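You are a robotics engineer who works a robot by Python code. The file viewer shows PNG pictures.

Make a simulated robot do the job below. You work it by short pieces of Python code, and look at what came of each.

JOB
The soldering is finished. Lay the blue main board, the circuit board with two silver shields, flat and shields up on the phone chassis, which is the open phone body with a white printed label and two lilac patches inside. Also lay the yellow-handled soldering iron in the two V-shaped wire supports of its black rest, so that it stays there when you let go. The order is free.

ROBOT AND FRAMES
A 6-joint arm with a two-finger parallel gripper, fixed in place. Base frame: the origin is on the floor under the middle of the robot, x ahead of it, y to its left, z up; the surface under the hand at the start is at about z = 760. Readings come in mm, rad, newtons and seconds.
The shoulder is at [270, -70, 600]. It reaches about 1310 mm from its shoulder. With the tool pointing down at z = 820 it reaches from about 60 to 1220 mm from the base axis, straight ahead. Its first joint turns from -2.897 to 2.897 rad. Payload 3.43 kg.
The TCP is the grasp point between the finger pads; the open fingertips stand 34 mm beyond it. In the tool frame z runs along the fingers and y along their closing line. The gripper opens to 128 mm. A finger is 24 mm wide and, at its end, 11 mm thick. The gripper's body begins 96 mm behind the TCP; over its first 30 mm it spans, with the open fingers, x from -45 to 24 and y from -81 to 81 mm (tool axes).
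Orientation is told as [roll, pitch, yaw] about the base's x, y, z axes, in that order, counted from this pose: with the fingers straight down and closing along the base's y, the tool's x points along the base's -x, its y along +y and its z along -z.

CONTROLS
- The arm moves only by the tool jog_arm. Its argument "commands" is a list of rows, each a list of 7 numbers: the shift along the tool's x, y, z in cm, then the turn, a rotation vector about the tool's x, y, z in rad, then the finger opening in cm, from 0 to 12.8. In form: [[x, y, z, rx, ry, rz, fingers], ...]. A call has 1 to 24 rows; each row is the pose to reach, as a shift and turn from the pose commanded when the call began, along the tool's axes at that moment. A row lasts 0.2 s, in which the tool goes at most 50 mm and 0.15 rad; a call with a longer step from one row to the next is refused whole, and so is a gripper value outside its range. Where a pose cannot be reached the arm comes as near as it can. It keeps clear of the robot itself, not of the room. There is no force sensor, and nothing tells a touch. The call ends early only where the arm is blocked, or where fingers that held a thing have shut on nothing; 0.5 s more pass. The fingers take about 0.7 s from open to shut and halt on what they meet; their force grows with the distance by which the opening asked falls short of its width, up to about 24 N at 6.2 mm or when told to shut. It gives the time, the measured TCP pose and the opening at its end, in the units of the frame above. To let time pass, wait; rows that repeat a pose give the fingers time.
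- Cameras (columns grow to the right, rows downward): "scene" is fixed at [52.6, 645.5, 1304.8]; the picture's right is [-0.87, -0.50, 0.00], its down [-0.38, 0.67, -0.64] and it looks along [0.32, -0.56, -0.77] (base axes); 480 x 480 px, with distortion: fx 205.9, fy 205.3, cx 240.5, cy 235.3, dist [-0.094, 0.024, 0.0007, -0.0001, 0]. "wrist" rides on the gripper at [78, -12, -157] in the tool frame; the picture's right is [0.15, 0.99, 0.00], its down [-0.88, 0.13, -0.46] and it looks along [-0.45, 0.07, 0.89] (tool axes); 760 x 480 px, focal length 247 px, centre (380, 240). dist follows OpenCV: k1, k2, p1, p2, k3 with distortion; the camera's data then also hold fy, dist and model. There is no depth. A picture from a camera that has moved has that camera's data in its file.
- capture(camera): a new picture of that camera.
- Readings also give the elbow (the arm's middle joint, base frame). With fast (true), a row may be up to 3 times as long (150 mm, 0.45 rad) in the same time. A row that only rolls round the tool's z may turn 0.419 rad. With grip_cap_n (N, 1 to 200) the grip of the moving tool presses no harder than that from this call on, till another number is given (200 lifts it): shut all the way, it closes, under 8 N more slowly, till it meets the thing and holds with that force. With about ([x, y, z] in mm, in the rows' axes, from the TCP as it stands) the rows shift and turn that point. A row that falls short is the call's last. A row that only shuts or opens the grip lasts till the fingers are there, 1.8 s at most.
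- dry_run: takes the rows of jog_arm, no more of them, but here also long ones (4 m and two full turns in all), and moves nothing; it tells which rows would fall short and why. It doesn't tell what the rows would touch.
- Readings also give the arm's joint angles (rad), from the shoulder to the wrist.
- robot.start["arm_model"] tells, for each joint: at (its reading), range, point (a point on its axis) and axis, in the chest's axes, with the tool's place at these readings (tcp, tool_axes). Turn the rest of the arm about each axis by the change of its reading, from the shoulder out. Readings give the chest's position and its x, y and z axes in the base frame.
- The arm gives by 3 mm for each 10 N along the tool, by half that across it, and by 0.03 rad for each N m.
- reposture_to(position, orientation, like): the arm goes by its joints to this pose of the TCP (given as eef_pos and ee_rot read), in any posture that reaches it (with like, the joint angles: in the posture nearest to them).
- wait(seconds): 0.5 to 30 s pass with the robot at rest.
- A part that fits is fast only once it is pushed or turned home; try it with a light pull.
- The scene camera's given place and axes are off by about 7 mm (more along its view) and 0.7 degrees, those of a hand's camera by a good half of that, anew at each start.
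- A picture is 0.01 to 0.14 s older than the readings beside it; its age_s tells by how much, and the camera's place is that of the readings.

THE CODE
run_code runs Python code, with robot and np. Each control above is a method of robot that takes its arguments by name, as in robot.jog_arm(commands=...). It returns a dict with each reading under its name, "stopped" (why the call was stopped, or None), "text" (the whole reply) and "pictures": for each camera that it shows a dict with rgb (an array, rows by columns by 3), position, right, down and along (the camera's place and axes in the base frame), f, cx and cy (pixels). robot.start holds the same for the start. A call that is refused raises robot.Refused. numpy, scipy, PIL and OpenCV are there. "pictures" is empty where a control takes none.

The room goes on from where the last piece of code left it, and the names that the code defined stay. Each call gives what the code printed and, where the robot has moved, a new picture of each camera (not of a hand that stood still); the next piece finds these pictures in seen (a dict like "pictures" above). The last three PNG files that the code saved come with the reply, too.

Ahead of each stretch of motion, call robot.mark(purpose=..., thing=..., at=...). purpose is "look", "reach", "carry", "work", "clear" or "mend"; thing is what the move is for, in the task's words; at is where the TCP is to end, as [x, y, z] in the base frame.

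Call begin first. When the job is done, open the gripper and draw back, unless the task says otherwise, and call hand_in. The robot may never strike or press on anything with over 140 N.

Request:
begin()

```text
The code runs in /workdir/runs/start0.
clock: 0.0
eef_pos: [419.1, 606.1, 991.9]
ee_rot: [0.001, -0.001, -0.001]
gripper_width: 127.9
joint angles: [-1.361, 0.305, 0.0, 1.122, -0.003, 1.71, 1.36]
elbow: [314.1, 139.8, 1131.6]
chest position: [273.6, 0.5, 598.6]
chest axes: [[1.0, 0.0004, -0.0046], [-0.0004, 1.0, -0.0011], [0.0046, 0.0011, 1.0]]
at 0 s; pictures: scene, wrist
```

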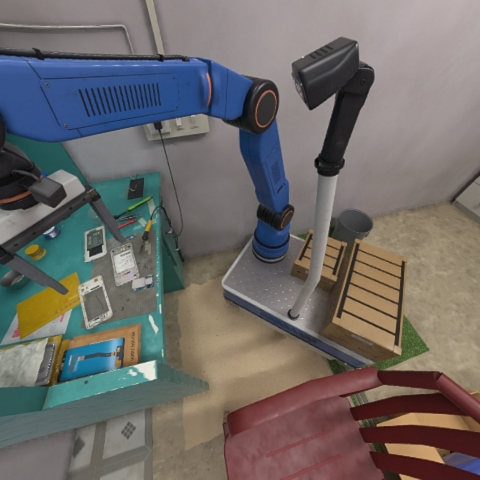

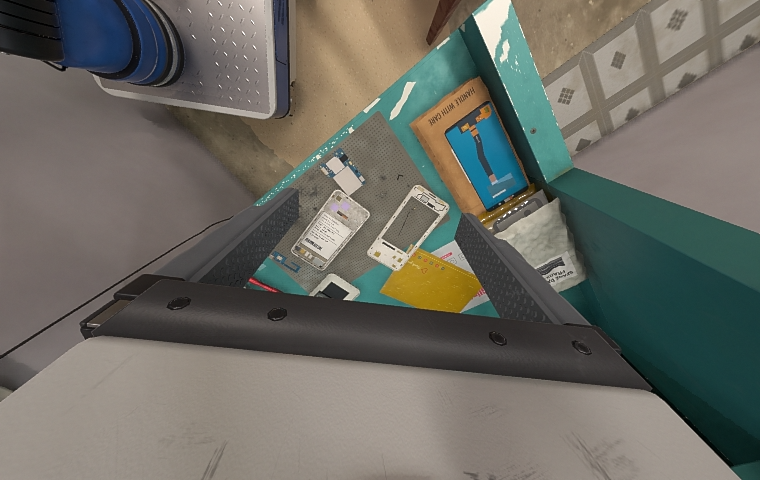

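```python
import cv2, json
from PIL import Image
S=robot.start
print(S.keys())
for k,v in S.items():
    if k not in('pictures',): print(k,v)
for c,p in S['pictures'].items():
    print(c,{k:v for k,v in p.items() if k!='rgb'})
def crop(p,x0,y0,x1,y1,s,name):
    im=p['rgb'] if isinstance(p,dict) else p
    c=cv2.resize(np.ascontiguousarray(im[y0:y1,x0:x1]),None,fx=s,fy=s,interpolation=cv2.INTER_CUBIC)
    Image.fromarray(c).save(name)
crop(S['pictures']['scene'],60,160,220,340,6,'a.png')
crop(S['pictures']['wrist'],230,100,470,320,4,'b.png')
```

```text
dict_keys(['stopped', 'text', 'clock', 'eef_pos', 'ee_rot', 'gripper_width', 'joint angles', 'elbow', 'chest position', 'chest axes', 'pictures', 'arm_model'])
stopped None
text clock: 0.0
eef_pos: [419.1, 606.1, 991.9]
ee_rot: [0.001, -0.001, -0.001]
gripper_width: 127.9
joint angles: [-1.361, 0.305, 0.0, 1.122, -0.003, 1.71, 1.36]
elbow: [314.1, 139.8, 1131.6]
chest position: [273.6, 0.5, 598.6]
chest axes: [[1.0, 0.0004, -0.0046], [-0.0004, 1.0, -0.0011], [0.0046, 0.0011, 1.0]]
clock 0.0
eef_pos [419.1, 606.1, 991.9]
ee_rot [0.001, -0.001, -0.001]
gripper_width 127.9
joint angles [-1.361, 0.305, 0.0, 1.122, -0.003, 1.71, 1.36]
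elbow [314.1, 139.8, 1131.6]
chest position [273.6, 0.5, 598.6]
chest axes [[1.0, 0.0004, -0.0046], [-0.0004, 1.0, -0.0011], [0.0046, 0.0011, 1.0]]
arm_model {'at': [-1.36066, 0.30473, 0.0, 1.12294, -0.00436, 1.71095, 1.36014], 'range': [[-2.86234, 2.86234], [-1.46608, 2.05949], [0.0, 0.0], [0.03491, 2.56563], [-2.86234, 2.86234], [-2.00713, 2.00713], [-3.00197, 3.00197]], 'point': [[-2.0, -70.5, -163.8], [-2.8, -70.7, 1.2], [7.2, -20.5, 165.1], [39.5, 138.6, 534.2], [70.1, 283.3, 601.2], [138.4, 604.2, 649.1], [139.0, 604.4, 579.1]], 'axis': [[0.0046, 0.0011, -1.0], [-0.978, 0.2087, -0.0043], [0.0, 0.0, 0.0], [-0.978, 0.2087, -0.0043], [0.2059, 0.9678, 0.1446], [-0.9778, 0.2093, -0.0085], [0.0094, 0.003, -1.0]], 'slides': [False, False, False, False, False, False, False], 'tcp': [140.7, 605.0, 398.1], 'tool_axes': [[-1.0, 0.0002, -0.0094], [0.0001, 1.0, 0.003], [0.0094, 0.003, -1.0]]}
scene {'position': array([  52.6,  645.5, 1304.8]), 'right': array([-0.8673, -0.4978,  0.    ]), 'down': array([-0.3826,  0.6664, -0.6399]), 'along': array([ 0.3186, -0.555 , -0.7684]), 'f': 205.9, 'cx': 240.5, 'cy': 235.3, 'fy': 205.3, 'dist': array([-0.094 ,  0.024 ,  0.0007, -0.0001,  0.    ]), 'model': 'radial', 'age_s': 0.036}
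wrist {'position': array([ 343.1,  595.9, 1150.2]), 'right': array([-1.467e-01,  9.892e-01, -6.000e-04]), 'down': array([0.8802, 0.1308, 0.4564]), 'along': array([ 0.4516,  0.0664, -0.8897]), 'f': 247.4, 'cx': 380.0, 'cy': 240.0, 'age_s': 0.029}
at 0 s; pictures: a.png, b.png
```

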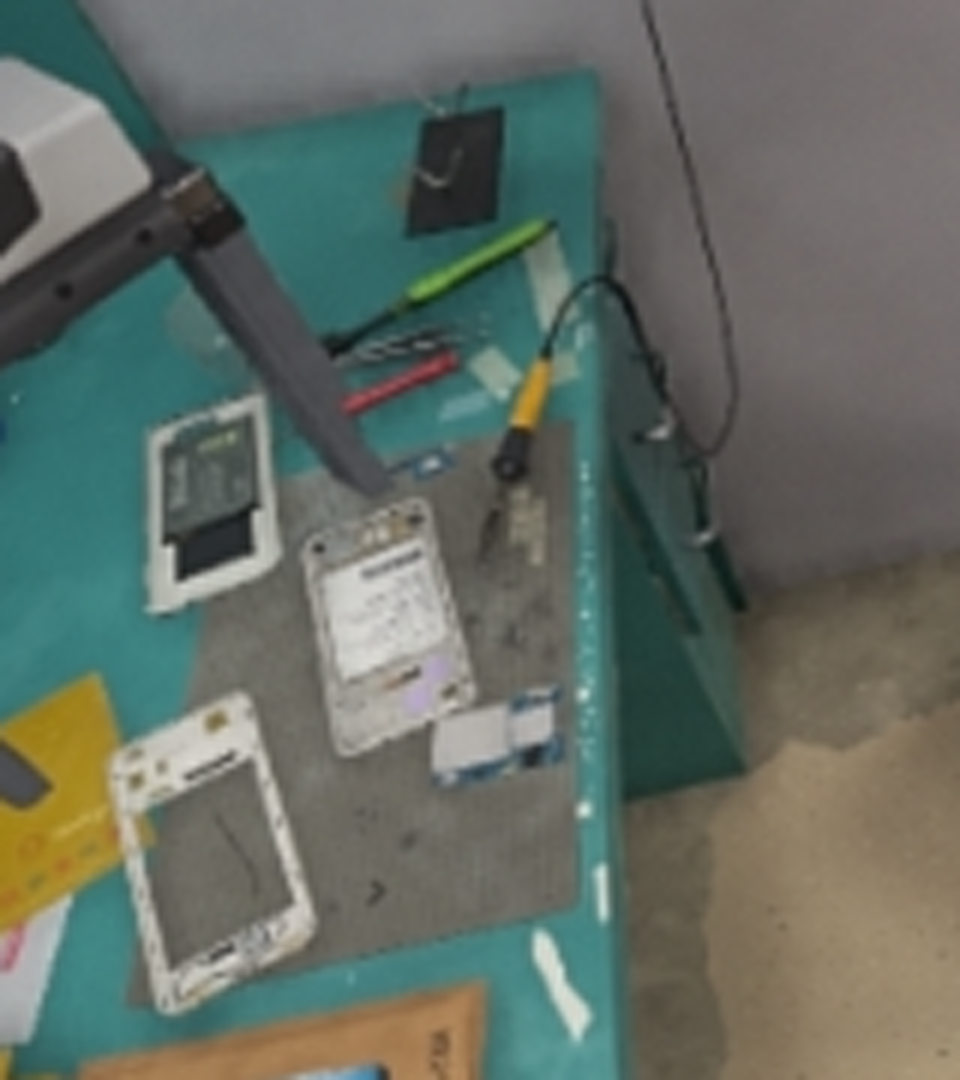

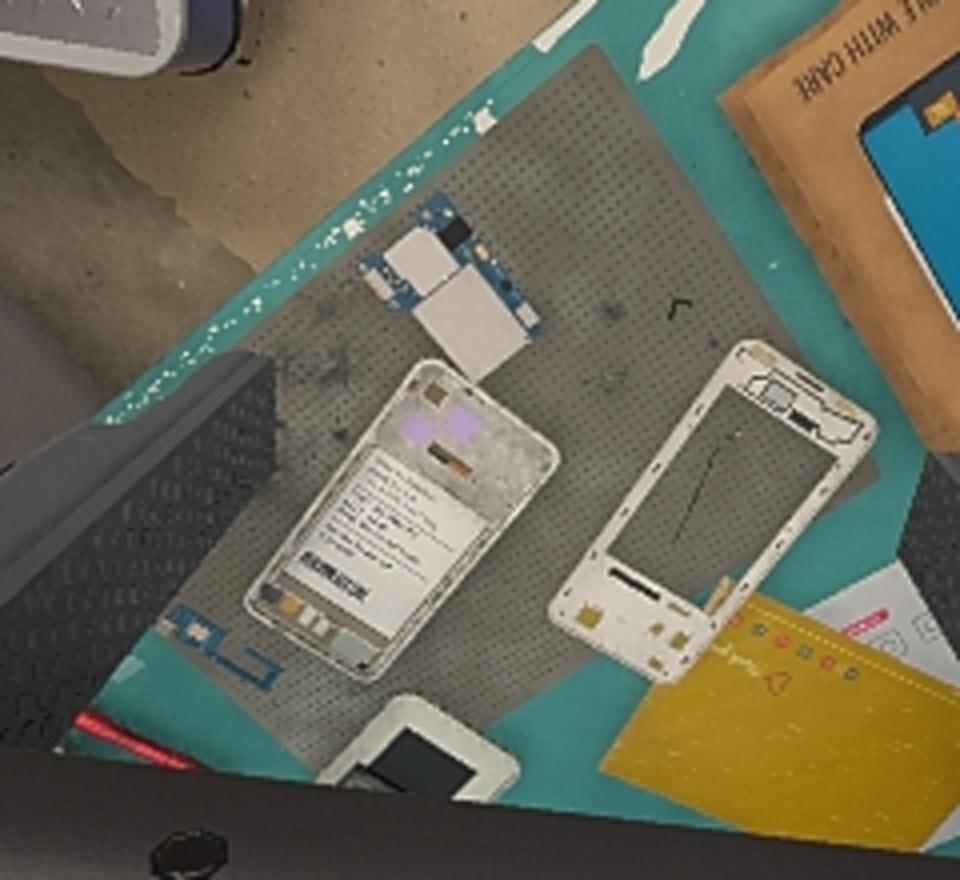

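```python
from scipy.spatial.transform import Rotation as Rot
def proj(p,P):
    P=np.asarray(P,float); d=P-p['position']
    x=d@p['right']; y=d@p['down']; z=d@p['along']
    x=x/z;y=y/z
    if 'dist' in p:
        k1,k2,p1,p2,k3=p['dist']; r2=x*x+y*y
        k=1+k1*r2+k2*r2*r2+k3*r2**3
        x,y=x*k+2*p1*x*y+p2*(r2+2*x*x), y*k+p1*(r2+2*y*y)+2*p2*x*y
    return np.stack([p['f']*x+p['cx'],p.get('fy',p['f'])*y+p['cy']],-1)
def ray(p,u,v):
    if 'dist' in p:
        K=np.array([[p['f'],0,p['cx']],[0,p['fy'],p['cy']],[0,0,1]])
        x,y=cv2.undistortPointsIter(np.array([[[u,v]]],float),K,np.array(p['dist']),None,None,(3,100,1e-9))[0,0]
    else: x,y=(u-p['cx'])/p['f'],(v-p['cy'])/p['f']
    d=p['right']*x+p['down']*y+p['along']; return d/np.linalg.norm(d)
def onz(p,u,v,z):
    d=ray(p,u,v); return p['position']+d*(z-p['position'][2])/d[2]
def tri(obs):
    A=np.zeros((3,3));b=np.zeros(3)
    for p,u,v in obs:
        d=ray(p,u,v);M=np.eye(3)-np.outer(d,d);A+=M;b+=M@p['position']
    X=np.linalg.solve(A,b)
    return X,[np.round(proj(p,X)-[u,v],1) for p,u,v in obs]
def ortho(p,x0,x1,y0,y1,z,s,name=None,grid=20):
    # columns = y, rows = x (as wrist cam at start)
    ys=np.arange(y0,y1,1/s); xs=np.arange(x0,x1,1/s)
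    Y,X=np.meshgrid(ys,xs)
    uv=proj(p,np.stack([X,Y,np.full_like(X,z)],-1)).astype(np.float32)
    im=cv2.remap(np.ascontiguousarray(p['rgb']),uv[...,0],uv[...,1],cv2.INTER_CUBIC)
    if grid:
        for x in range(int(np.ceil(x0/grid)*grid),int(x1),grid):
            cv2.putText(im,str(x),(0,int((x-x0)*s)+4),0,0.4,(255,255,0),1)
            for y in range(int(np.ceil(y0/grid)*grid),int(y1),grid):
                cv2.circle(im,(int((y-y0)*s),int((x-x0)*s)),1,(255,0,0),-1)
        for y in range(int(np.ceil(y0/grid)*grid),int(y1),grid):
            cv2.putText(im,str(y),(int((y-y0)*s)-12,10),0,0.4,(255,255,0),1)
    if name: Image.fromarray(im).save(name)
    return im
sc0=S['pictures']['scene']; w0=S['pictures']['wrist']
def A(x,y): return (sc0,60+(x+.5)/6-.5,160+(y+.5)/6-.5)
def B(x,y): return (w0,230+(x+.5)/4-.5,100+(y+.5)/4-.5)
for n,a,b in [('mat corner',(578,908),(594,42)),('Lmark',(382,889),(672,301)),('yellow corner',(97,673),(600,769)),('lilac1',(438,668),(418,428)),('lilac2',(420,694),(459,424)),('env corner',(486,984),(719,96)),('shield c',(432,725),(477,383)),('shield c2',(435,772),(530,340)),('board c',(558,686),(358,262)),('board c3',(562,760),(442,193)),('yellow pad',(217,720),(590,615)),('small b',(431,465),(198,632))]:
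    X,e=tri([A(*a),B(*b)]); print(n,X.round(1),e)
ortho(sc0,300,680,150,680,760,2,'a.png',grid=40)
ortho(w0,300,680,150,680,760,2,'b.png',grid=40)
```

```text
mat corner [340.2 594.3 766.2] [array([ 0.5, -0.5]), array([1.2, 0.4])]
Lmark [422.8 636.  767.7] [array([ 0.5, -0.3]), array([0.8, 0.4])]
yellow corner [656.4 641.1 759. ] [array([-0.1,  0. ]), array([-0.1, -0.1])]
lilac1 [486.6 543.1 771.2] [array([ 0.2, -0.2]), array([0.5, 0.1])]
lilac2 [482.  558.9 772.5] [array([ 0.1, -0.1]), array([0.2, 0.1])]
env corner [350.5 640.2 767.1] [array([ 0.6, -0.5]), array([1.2, 0.5])]
shield c [465.1 565.8 770.1] [array([ 0.5, -0.5]), array([1.1, 0.3])]
shield c2 [445.1 583.4 769.2] [array([ 0.2, -0.2]), array([0.5, 0.2])]
board c [424.3 518.3 773.4] [array([ 0.4, -0.5]), array([1.2, 0.2])]
board c3 [396.2 546.2 769.4] [array([ 0.3, -0.4]), array([0.8, 0.2])]
yellow pad [563.6 623.4 769.6] [array([ 0.1, -0.1]), array([0.1, 0.1])]
small b [598.7 451.1 768.1] [array([ 0.2, -0.3]), array([ 0.7, -0.1])]
at 0 s; pictures: a.png, b.png
```

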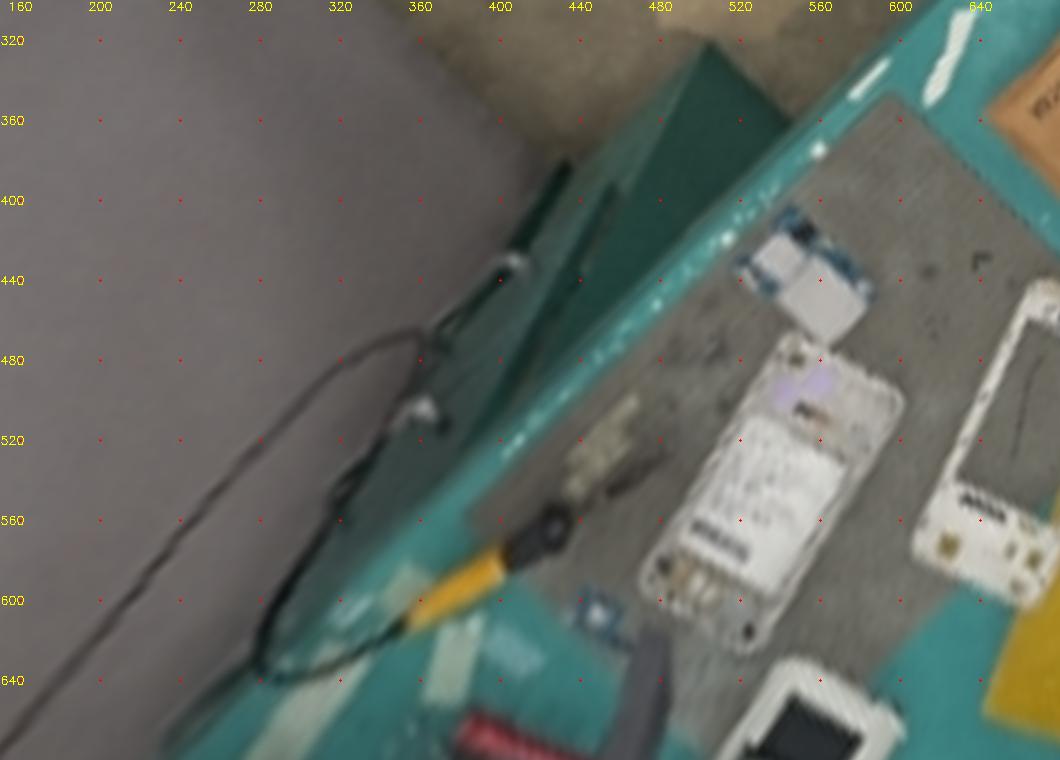

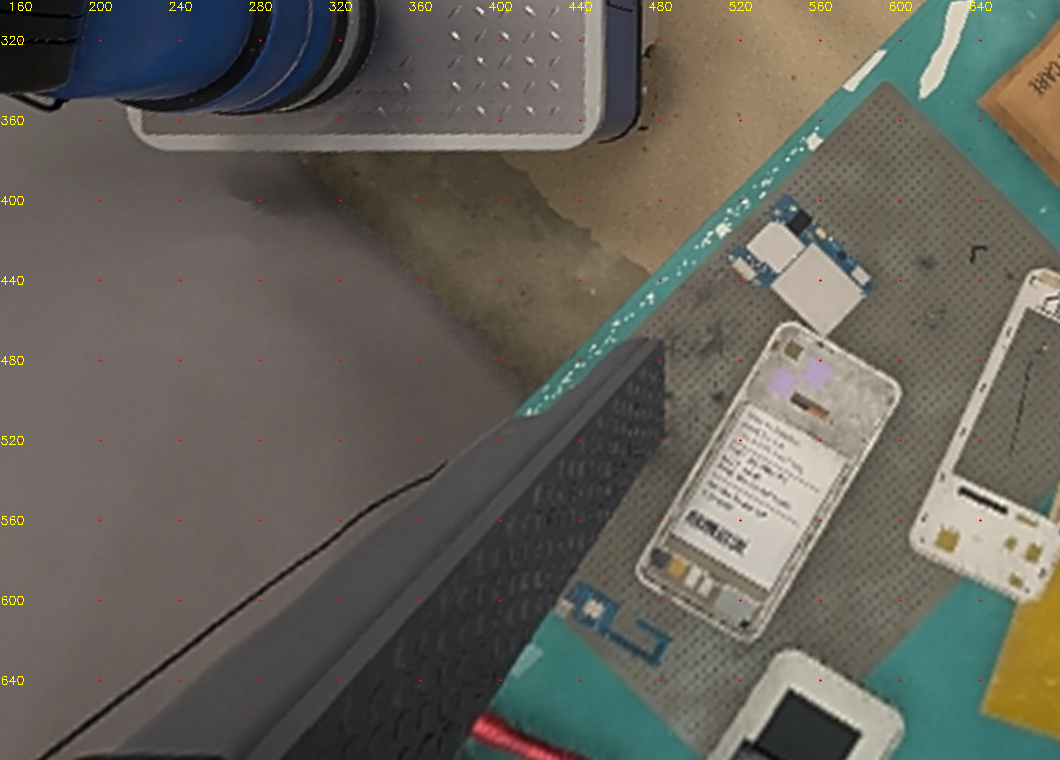

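```python
def avg(cam,n=6):
    ps=[robot.capture(camera=cam)['pictures'][cam] for i in range(n)]
    p=dict(ps[-1]); p['rgb']=np.mean([q['rgb'] for q in ps],0).round().astype(np.uint8)
    print(cam,'std',np.std([q['rgb'].astype(float) for q in ps],0).mean())
    return p
scA=avg('scene'); wA=avg('wrist')
ortho(wA,380,480,500,610,764,9,'a.png',grid=10)
crop(scA,115,165,175,260,11,'b.png')
crop(scA,0,60,240,460,3,'c.png')
```

```text
scene std 0.6730208490331274
wrist std 5.813294923360187
at 0 s; pictures: a.png, b.png, c.png
```

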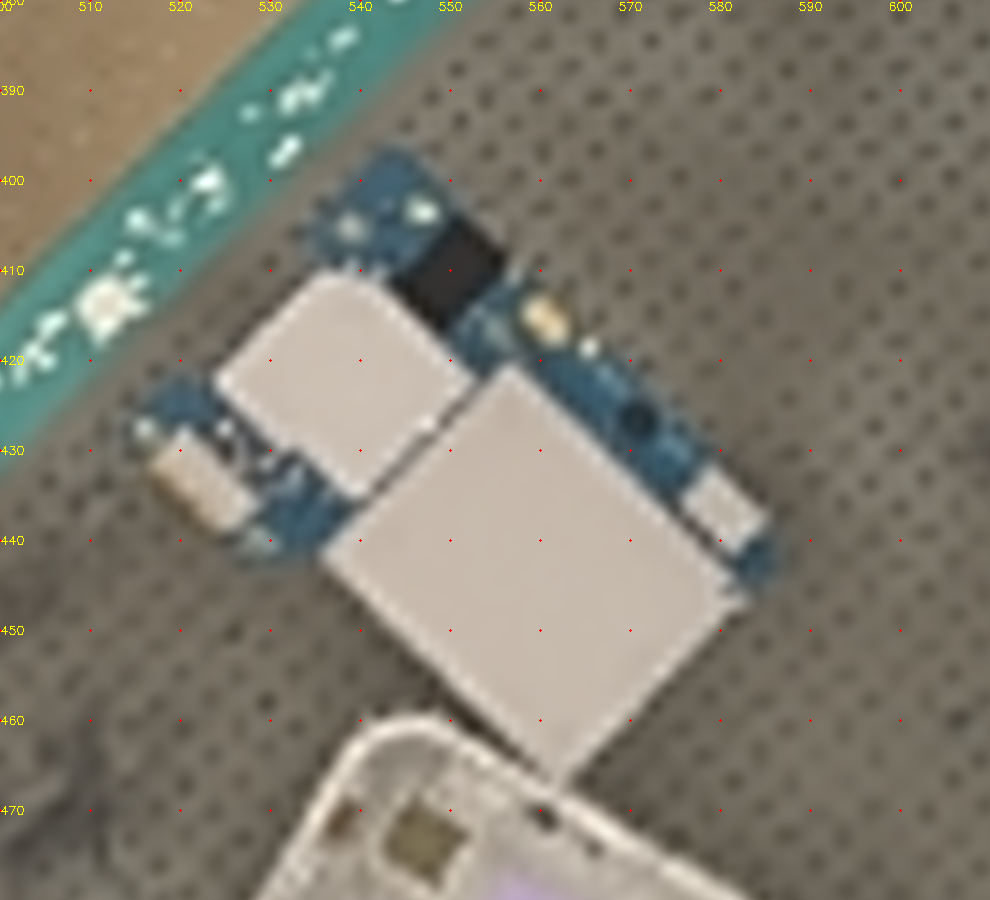

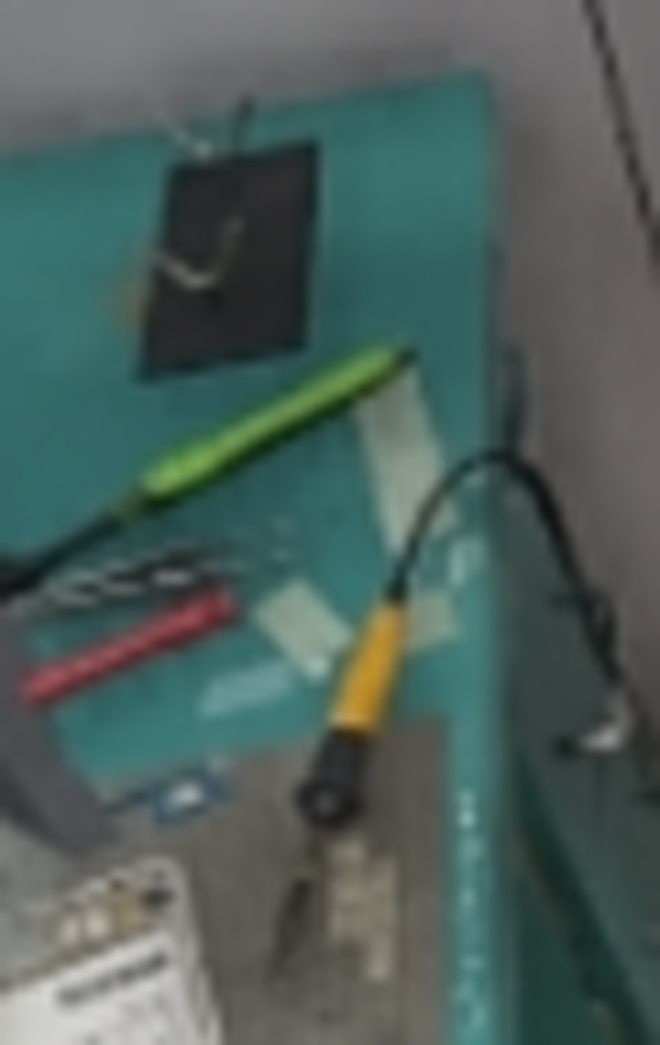

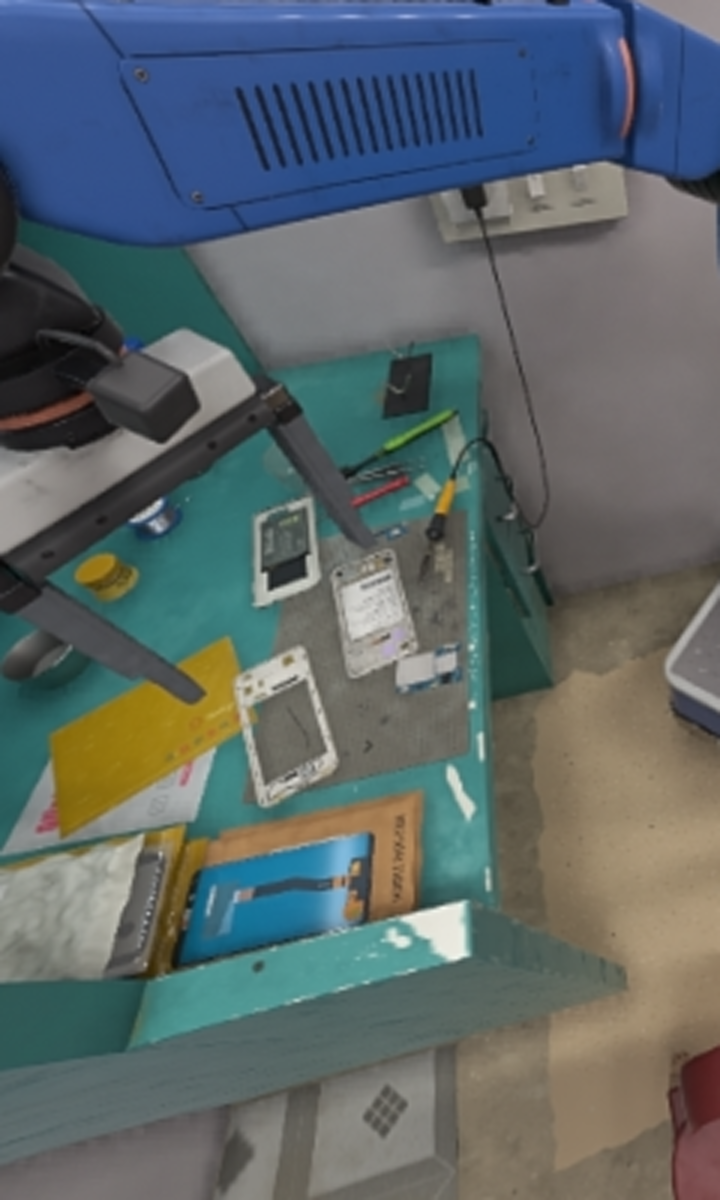

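```python
ortho(scA,480,1000,100,620,764,2,'a.png',grid=40)
ortho(wA,380,640,440,680,766,4,'b.png',grid=20)
crop(wA,0,0,760,480,1.6,'c.png')
```

```text
at 0 s; pictures: a.png, b.png, c.png
```

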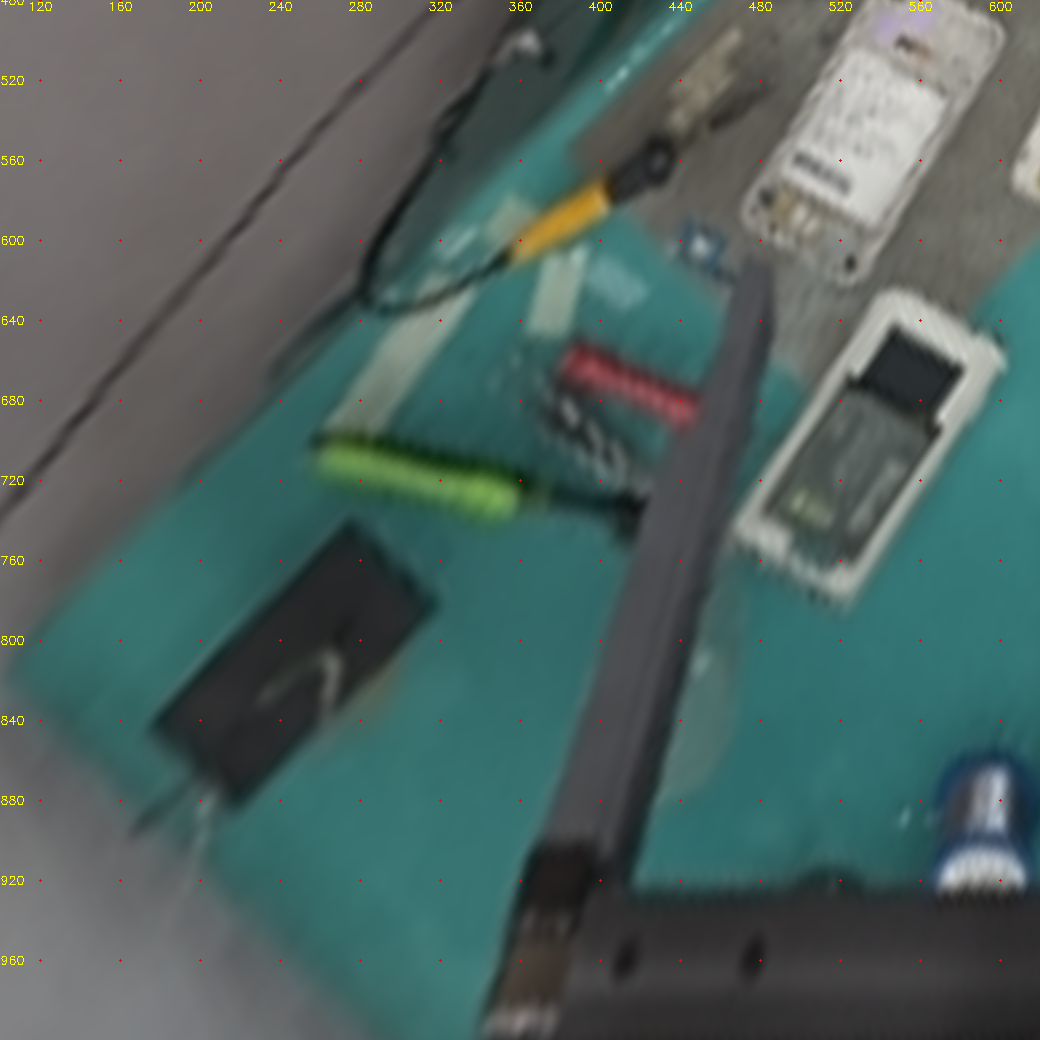

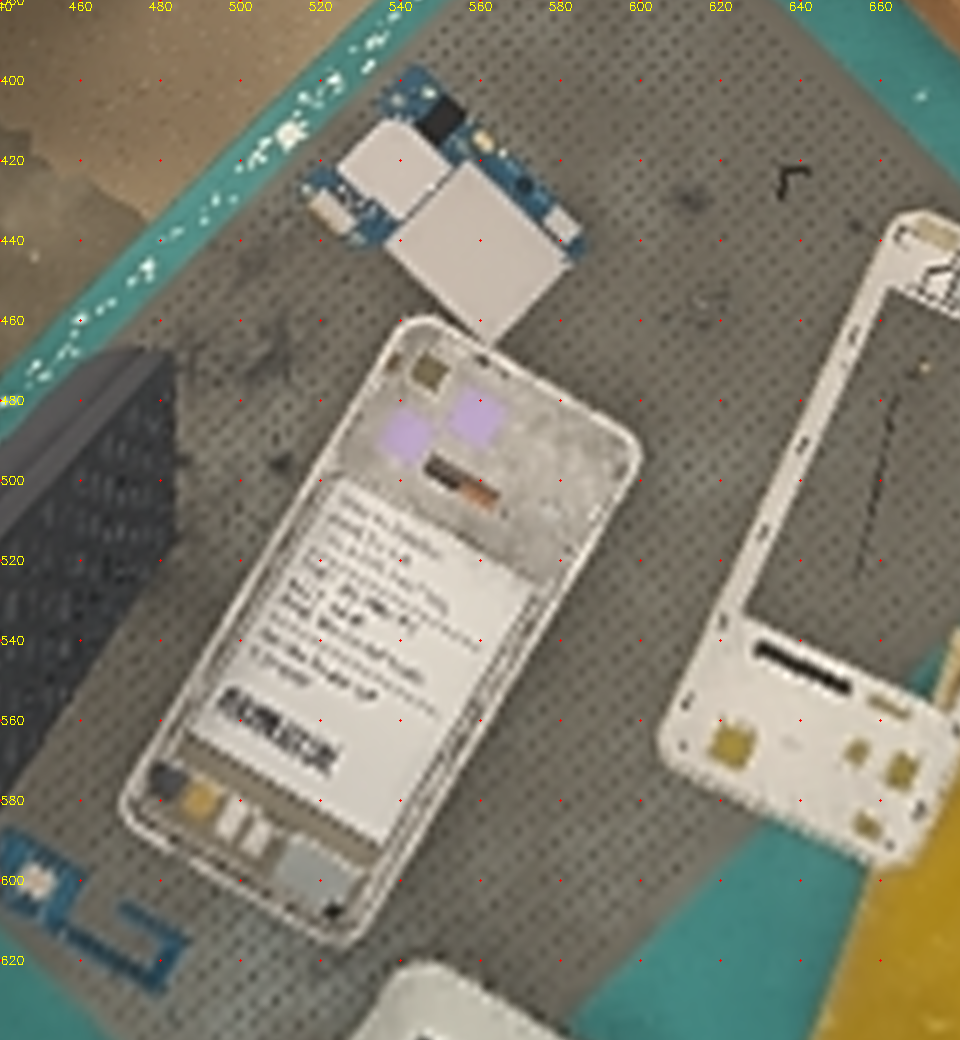

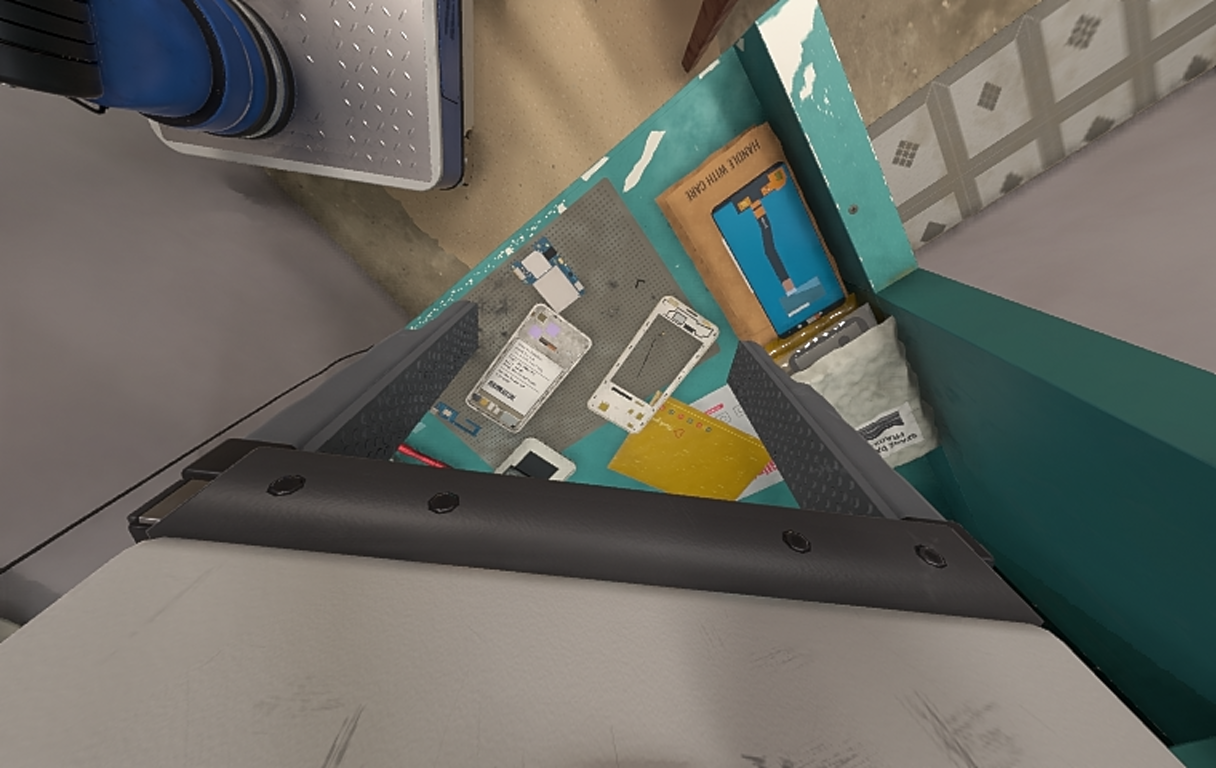

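```python
from scipy.interpolate import CubicSpline, PchipInterpolator
from scipy.spatial.transform import Slerp
R0=np.diag([-1.,1,-1])
def Rof(rpy): return Rot.from_euler('xyz',rpy).as_matrix()@R0
last=S
def state(): return np.array(last['eef_pos'],float),Rof(last['ee_rot']),last['gripper_width']
def rows_from(poses,P0=None,Rs=None):
    p,R,_=state()
    if P0 is not None: p,R=P0,Rs
    return [list(R.T@(P-p)/10)+list(Rot.from_matrix(R.T@Q).as_rotvec())+[float(np.clip(g/10,0,12.8))] for P,Q,g in poses]
def plan(pts,rpy,g1,g0=None,vmax=40,wmax=0.13,rwin=(0,1),gwin=(0,1),nmin=2,n=None,blend=30):
    p,R,g=state()
    if g0 is None: g0=g
    W=[p]+[np.array(q,float) for q in pts]
    path=[W[0]]
    for i in range(1,len(W)-1):
        a,b,c=W[i-1],W[i],W[i+1]
        la,lc=np.linalg.norm(a-b),np.linalg.norm(c-b)
        ra=min(blend,la*(0.8 if i==1 else .5)); rc=min(blend,lc*(0.8 if i==len(W)-2 else .5))
        A_,C_=b+(a-b)/la*ra,b+(c-b)/lc*rc
        for t in np.linspace(0,1,20): path.append((1-t)**2*A_+2*t*(1-t)*b+t*t*C_)
    path.append(W[-1]); path=np.array(path)
    s=np.r_[0,np.cumsum(np.linalg.norm(np.diff(path,axis=0),axis=1)+1e-9)]; L=s[-1]
    R1=Rof(rpy); rv=Rot.from_matrix(R.T@R1).as_rotvec()
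    def ease(t):
        a=0.3; v=1/(1-a)
        return np.where(t<a,v*t*t/(2*a),np.where(t>1-a,1-v*(1-t)**2/(2*a),v*(t-a/2)))
    for N in ([n] if n else range(nmin,25)):
        f=ease(np.arange(0,N+1)/N)
        P=np.stack([np.interp(f*L,s,path[:,k]) for k in range(3)],1)
        fr=np.clip((f-rwin[0])/(rwin[1]-rwin[0]),0,1); fg=np.clip((f-gwin[0])/(gwin[1]-gwin[0]),0,1)
        if np.linalg.norm(np.diff(P,axis=0),axis=1).max()<=vmax and np.diff(fr).max()*np.linalg.norm(rv)<=wmax: break
    return [(P[i],R@Rot.from_rotvec(rv*fr[i]).as_matrix(),g0+(g1-g0)*fg[i]) for i in range(1,N+1)]
hist=[]
def run(poses,**kw):
    global last
    r=robot.jog_arm(commands=[[float(x) for x in row] for row in rows_from(poses)],**kw)
    last=r; hist.append(r); print(len(poses),'rows; stopped:',r['stopped']); print(r['text'])
    return r
def dry(poses): print(robot.dry_run(commands=[[float(x) for x in row] for row in rows_from(poses)])['text'])
tgt=[432,553.5,840]
ps=plan([tgt],[0,0,np.radians(-45)],78)
dry(ps)
robot.mark(purpose='reach',thing='blue main board',at=tgt)
r=run(ps)
wB=avg('wrist',8); scB=avg('scene',2)
ortho(wB,380,640,440,680,764,4,'a.png',grid=20)
crop(wB,230,100,530,330,3.5,'b.png')
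```

```text
every row is in reach
9 rows; stopped: None
clock: 3.0
eef_pos: [432.4, 553.7, 841.0]
ee_rot: [-0.002, 0.005, -0.782]
gripper_width: 79.0
joint angles: [-1.323, 0.197, 0.0, 1.585, 0.0, 1.356, 2.107]
elbow: [310.1, 80.1, 1152.4]
joints allow a turn about the tool's z of: [0.873, -5.061]
chest position: [273.6, 0.2, 598.6]
chest axes: [[1.0, 0.0, -0.0046], [0.0, 1.0, -0.0009], [0.0046, 0.0009, 1.0]]
wrist std 2.6525909346694574
scene std 0.4060619212962963
at 3 s; pictures: scene, wrist, a.png, b.png
```

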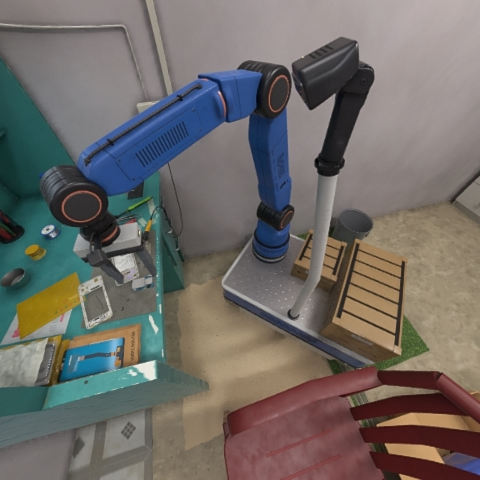

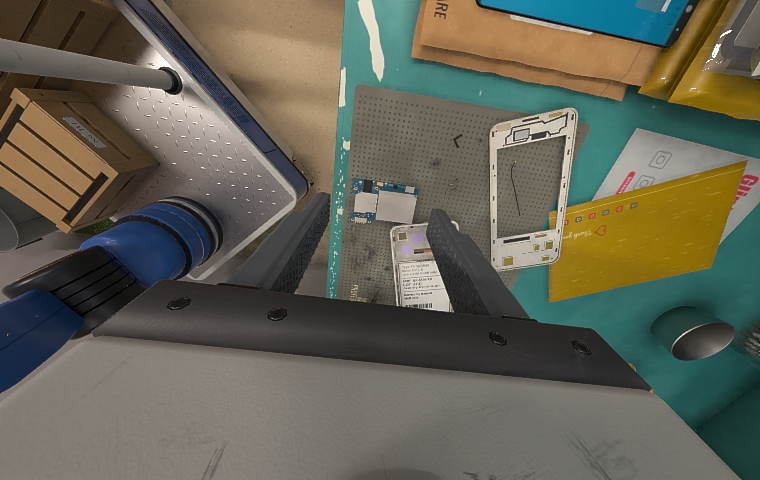

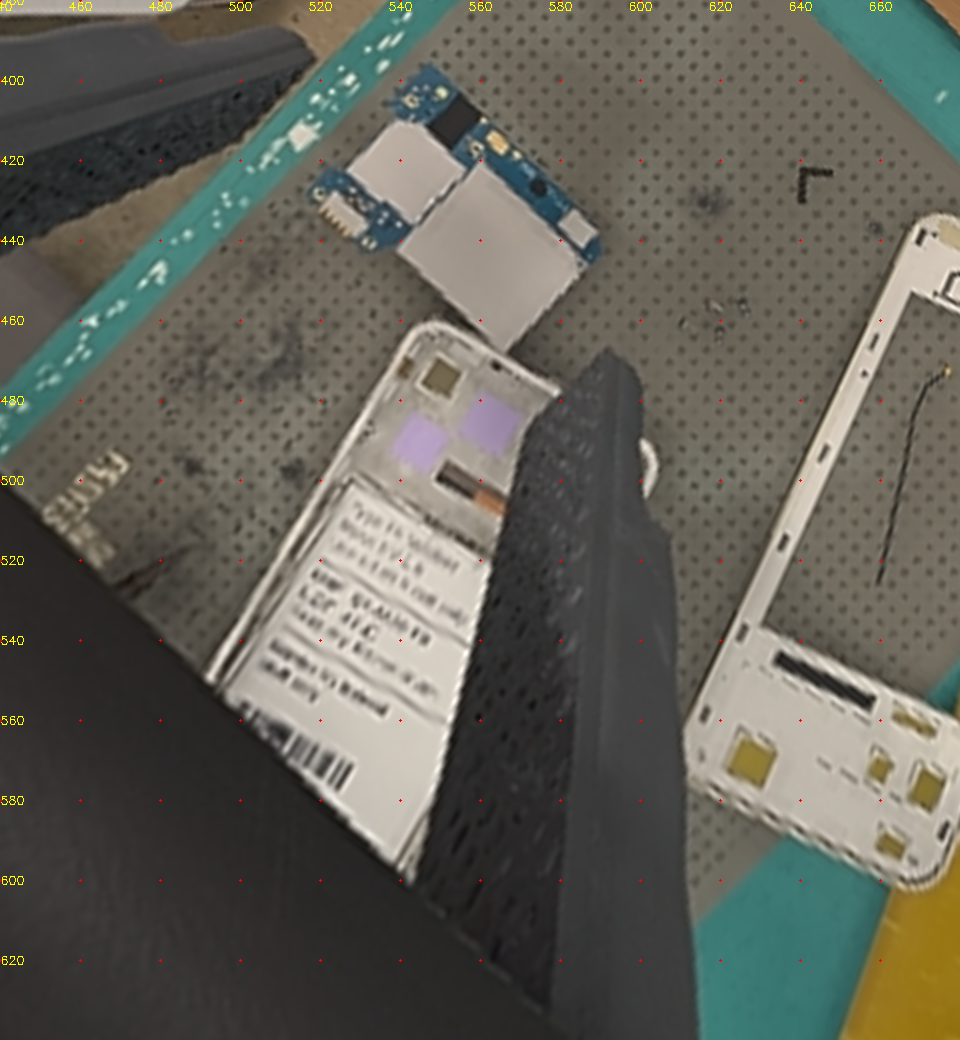

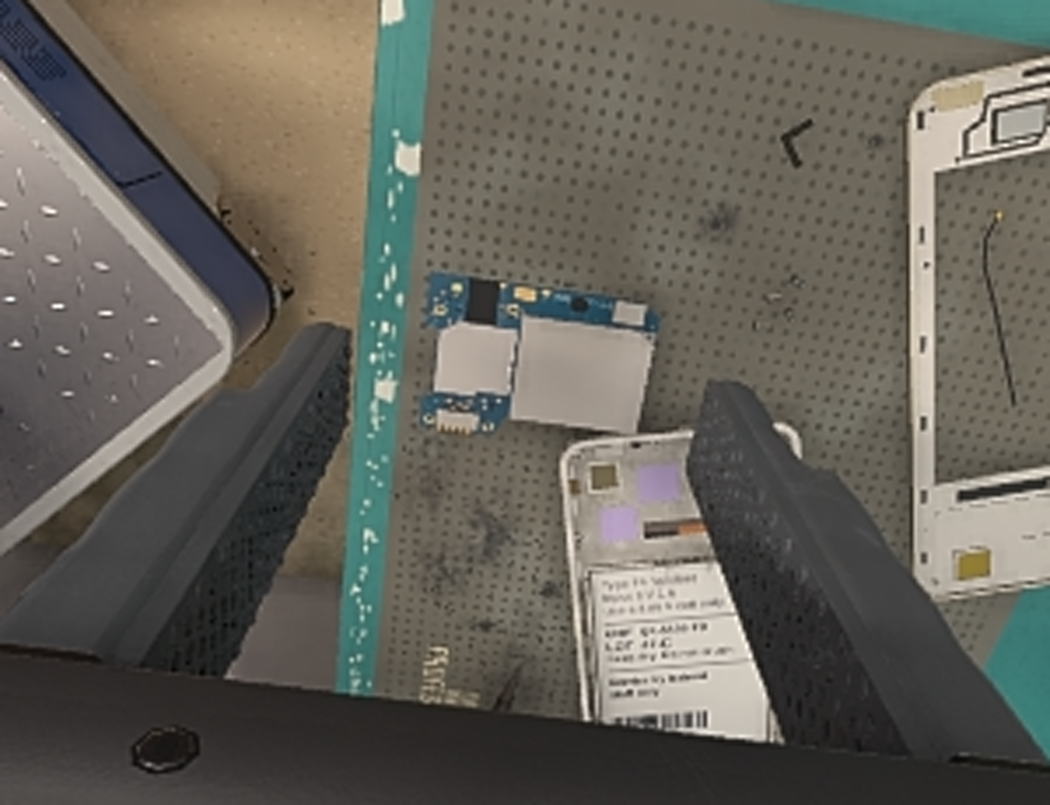

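```python
def tag(p,r):
    p['tcp']=np.array(r['eef_pos'],float); p['R']=Rof(r['ee_rot']); p['g']=r['gripper_width']; return p
tag(wA,S); tag(wB,last)
for p in (wA,wB):
    print(p['R'].T@(p['position']-p['tcp']), p['R'].T@p['right'],p['R'].T@p['down'],p['R'].T@p['along'])
def cropg(p,x0,y0,x1,y1,s,pts=(),gamma=1,step=10):
    im=p['rgb'][y0:y1,x0:x1].astype(float)/255
    im=(im**gamma*255).astype(np.uint8)
    c=cv2.resize(im,None,fx=s,fy=s,interpolation=cv2.INTER_CUBIC)
    f=lambda u,v:(int(round((u-x0+.5)*s-.5)),int(round((v-y0+.5)*s-.5)))
    for u in range(-(-x0//step)*step,x1,step):
        cv2.putText(c,str(u),(f(u,0)[0]-12,10),0,0.4,(255,255,0),1)
        for v in range(-(-y0//step)*step,y1,step): cv2.circle(c,f(u,v),1,(255,255,0),-1)
    for v in range(-(-y0//step)*step,y1,step): cv2.putText(c,str(v),(0,f(0,v)[1]+4),0,0.4,(255,255,0),1)
    for u,v in pts: cv2.circle(c,f(u,v),2,(255,0,0),-1)
    return c
def tips(p):
    return [p['tcp']+p['R']@np.array([x,sg*(p['g']/2+t),34]) for sg in(-1,1) for t in (0,11) for x in (-12,12)]
a=np.hstack([cropg(wA,265,175,315,235,10,proj(wA,tips(wA)),.6),cropg(wA,445,200,495,260,10,proj(wA,tips(wA)),.6)])
b=np.hstack([cropg(wB,295,180,345,240,10,proj(wB,tips(wB)),.6),cropg(wB,415,195,465,255,10,proj(wB,tips(wB)),.6)])
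Image.fromarray(a).save('a.png');Image.fromarray(b).save('b.png')
Image.fromarray(cropg(wB,340,165,440,265,10)).save('c.png')
```

```text
[  75.83142403  -10.11761387 -158.3861074 ] [0.14768965 0.98905186 0.00144136] [-0.88052472  0.13213559 -0.4553878 ] [-0.45064345  0.06596138  0.89021749]
[  78.54712253  -12.71005751 -158.48414426] [ 1.46045056e-01  9.89250510e-01 -4.48259232e-04] [-0.88015258  0.12966174 -0.45656668] [-0.45171205  0.06701098  0.88972033]
at 3 s; pictures: a.png, b.png, c.png
```

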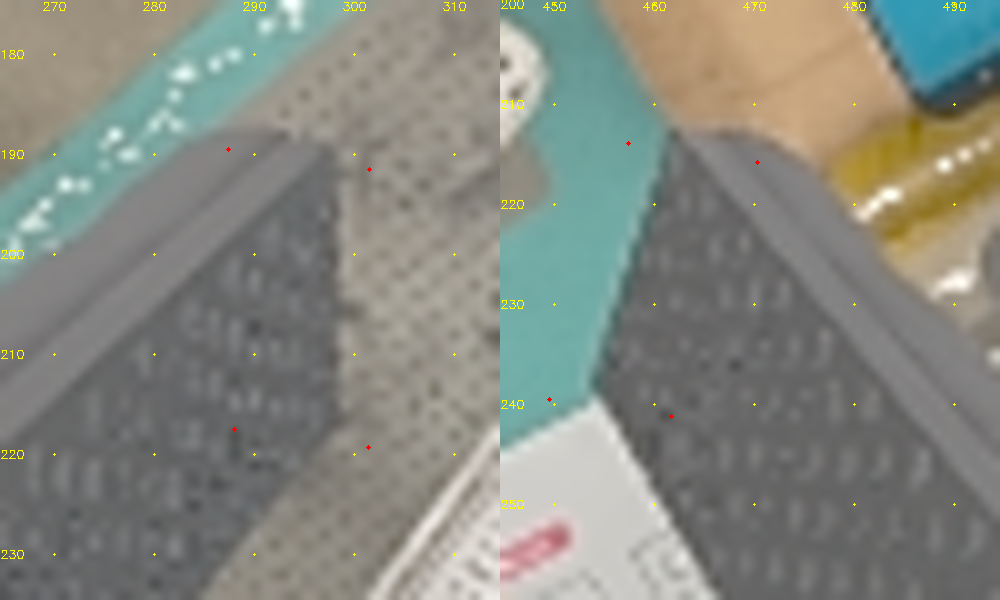

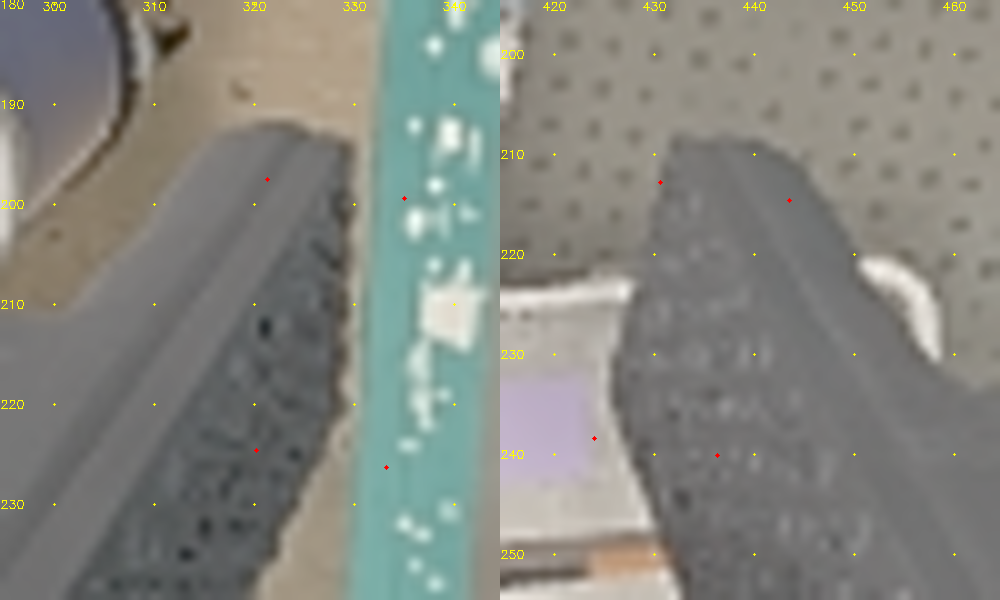

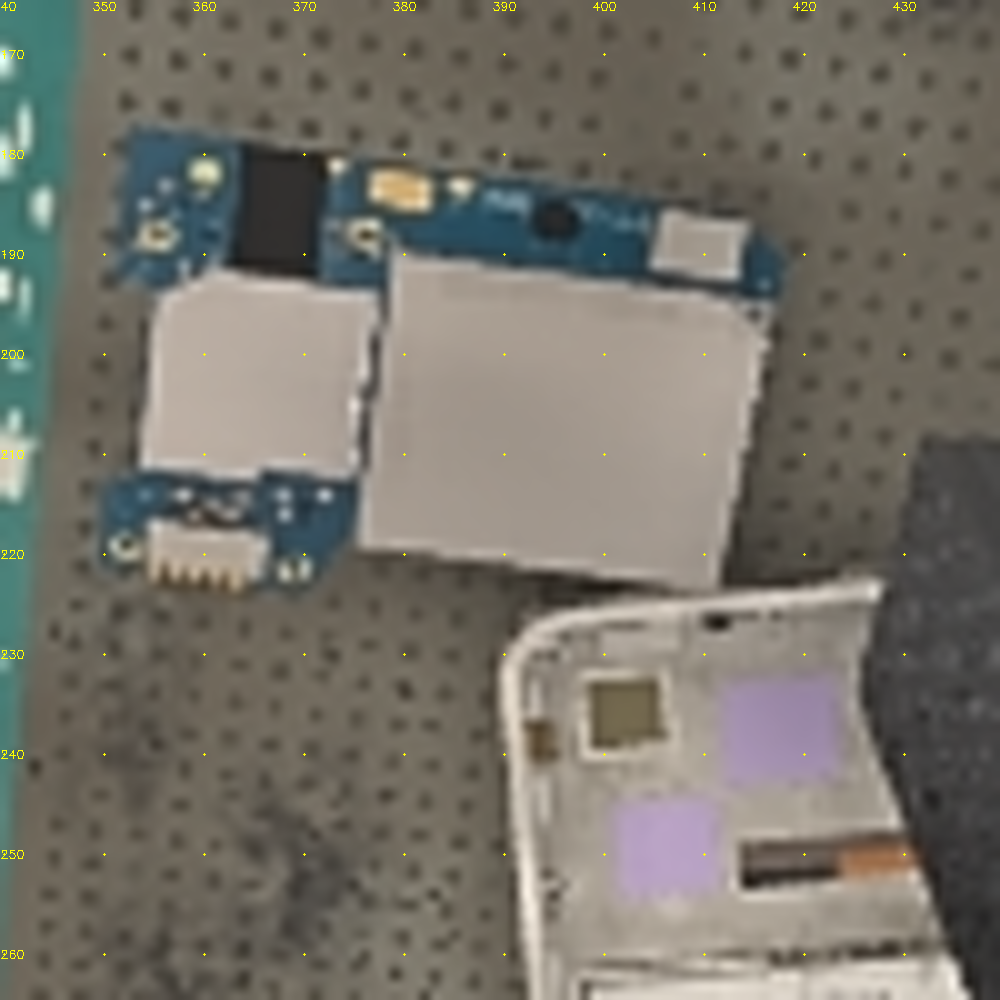

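```python
from scipy.optimize import least_squares
def gray(im): return cv2.cvtColor(im,cv2.COLOR_RGB2GRAY).astype(np.float32)
def match(p,q,X,half=10,search=7,s=3,blur=(0.6,0.6)):
    x,y,z=X
    a=gray(ortho(p,x-half,x+half,y-half,y+half,z,s,grid=0)); b=gray(ortho(q,x-half-search,x+half+search,y-half-search,y+half+search,z,s,grid=0))
    a=cv2.GaussianBlur(a,(0,0),blur[0]*s); b=cv2.GaussianBlur(b,(0,0),blur[1]*s)
    m=cv2.matchTemplate(b,a,cv2.TM_CCOEFF_NORMED); i,j=np.unravel_index(m.argmax(),m.shape)
    if not(0<i<m.shape[0]-1 and 0<j<m.shape[1]-1): return None
    di=.5*(m[i-1,j]-m[i+1,j])/(m[i-1,j]-2*m[i,j]+m[i+1,j]); dj=.5*(m[i,j-1]-m[i,j+1])/(m[i,j-1]-2*m[i,j]+m[i,j+1])
    d=np.array([(i+di)/s-search,(j+dj)/s-search,0])
    return proj(p,X),proj(q,np.array(X)+d),m.max(),d
feats={'tableSpot1':(368,558),'tableSpot2':(414,512),'tableSpot3':(448,476),'tableSpot4':(462,459),'tableSpot5':(398,526),'tape1':(335,584),'tape2':(335,617),'tape3':(305,632),'matcorner':(343,592),'L':(425,638),'smudge':(429,613),'smudge2':(470,505),'smudge3':(495,498),'screws':(457,615),
'bd1':(408,549),'bd2':(430,524),'bd3':(438,580),'bd4':(424,553),'lil1':(484,558),'lil2':(489,541),'olive':(472,547),'conn':(498,552),'barcode':(566,513),'fr1':(566,623),'fr2':(572,662),'fr3':(445,672),'wire':(476,668),'env':(352,644)}
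M={}
for n,(x,y) in feats.items():
    m=match(wA,wB,[x,y,762],blur=(.4,.9))
    if m is None: print(n,'none');continue
    X,e=tri([(wA,*m[0]),(wB,*m[1])]); M[n]=m
    print(n,round(float(m[2]),2),m[3][:2].round(1),X.round(1),e)
```

```text
tableSpot1 0.96 [-0.6  3.7] [368.4 557.  740. ] [array([ 0.8, -0.6]), array([-0.2,  1.7])]
tableSpot2 0.87 [0.1 3.4] [418.7 506.6 737.3] [array([-0. ,  0.1]), array([-0.1, -0.1])]
tableSpot3 0.95 [0.2 3. ] [452.3 471.9 748.3] [array([0.1, 0.4]), array([-0.4, -0.3])]
tableSpot4 0.77 [0.2 2.8] [466.  455.2 750.8] [array([0.1, 0.4]), array([-0.4, -0.3])]
tableSpot5 0.95 [-0.3  3.6] [401.8 520.7 732. ] [array([ 0.1, -0.3]), array([0.2, 0.4])]
tape1 0.97 [-0.9  4.1] [334.7 586.1 764.3] [array([ 1.5, -0. ]), array([-1.7,  2.1])]
tape2 0.99 [-1.1  4.3] [335.9 617.9 778.8] [array([1.3, 0.7]), array([-2.4,  1.2])]
tape3 0.61 [0.6 3.6] [305.9 633.4 765.1] [array([1.2, 0.7]), array([-2.4,  1.1])]
matcorner 0.97 [-0.8  3.9] [342.9 594.  767.1] [array([1.4, 0.1]), array([-1.8,  1.8])]
L 0.93 [0.1 4.7] [412.1 632.  820. ] [array([ 0.3, -0.5]), array([0.2, 1.2])]
smudge 0.97 [0.2 4.3] [412.9 611.2 829.9] [array([ 1. , -0.7]), array([-0.7,  2.4])]
smudge2 0.97 [0.6 3. ] [475.  502.6 749.5] [array([0.3, 0.6]), array([-0.9, -0.3])]
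smudge3 0.91 [0.9 3. ] [499.5 496.6 753.3] [array([0.5, 0.7]), array([-1.1, -0.3])]
screws 0.8 [0.5 4.3] [449.1 615.5 786.5] [array([ 1.2, -0.3]), array([-1.3,  1.9])]
bd1 0.98 [-0.1  3.4] [415.1 543.8 719.3] [array([-0. , -0.1]), array([0. , 0.1])]
bd2 0.97 [0.3 3. ] [435.5 520.  739.8] [array([0.1, 0.4]), array([-0.4, -0.3])]
bd3 0.97 [0.4 3.8] [445.3 580.5 735.7] [array([0.8, 0.7]), array([-1.6,  0.2])]
bd4 0.98 [0.2 3.3] [433.1 548.7 721.2] [array([0.1, 0.4]), array([-0.4, -0.3])]
lil1 0.6 [0.7 2.3] [486.3 558.5 757.4] [array([0.6, 0.4]), array([-1.1,  0.1])]
lil2 0.93 [1.1 3.3] [492.5 541.4 755.4] [array([0.7, 0.7]), array([-1.5, -0. ])]
olive 0.94 [1.  3.3] [476.3 547.  752.3] [array([0.7, 0.7]), array([-1.5, -0.1])]
conn 0.96 [1.4 3.4] [499.9 553.3 759.5] [array([0.9, 0.6]), array([-1.6,  0.2])]
barcode none
fr1 0.96 [3.1 4.8] [557.4 624.  776.4] [array([ 1.2, -0. ]), array([-1.7,  1.3])]
fr2 0.94 [3.7 5.9] [560.  660.6 781.1] [array([ 1.1, -0.2]), array([-1.5,  1.6])]
fr3 0.89 [0.7 5.6] [434.4 665.  799.2] [array([ 0.3, -0.5]), array([0. , 1.2])]
wire 0.72 [0.7 5.4] [465.3 663.8 789.8] [array([ 0.8, -0.6]), array([-0.5,  1.9])]
env 0.86 [-1.8  5.8] [352.2 640.5 800.3] [array([0.8, 1. ]), array([-2.5, -0.1])]
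at 3 s; pictures: none, as the robot has not moved
```

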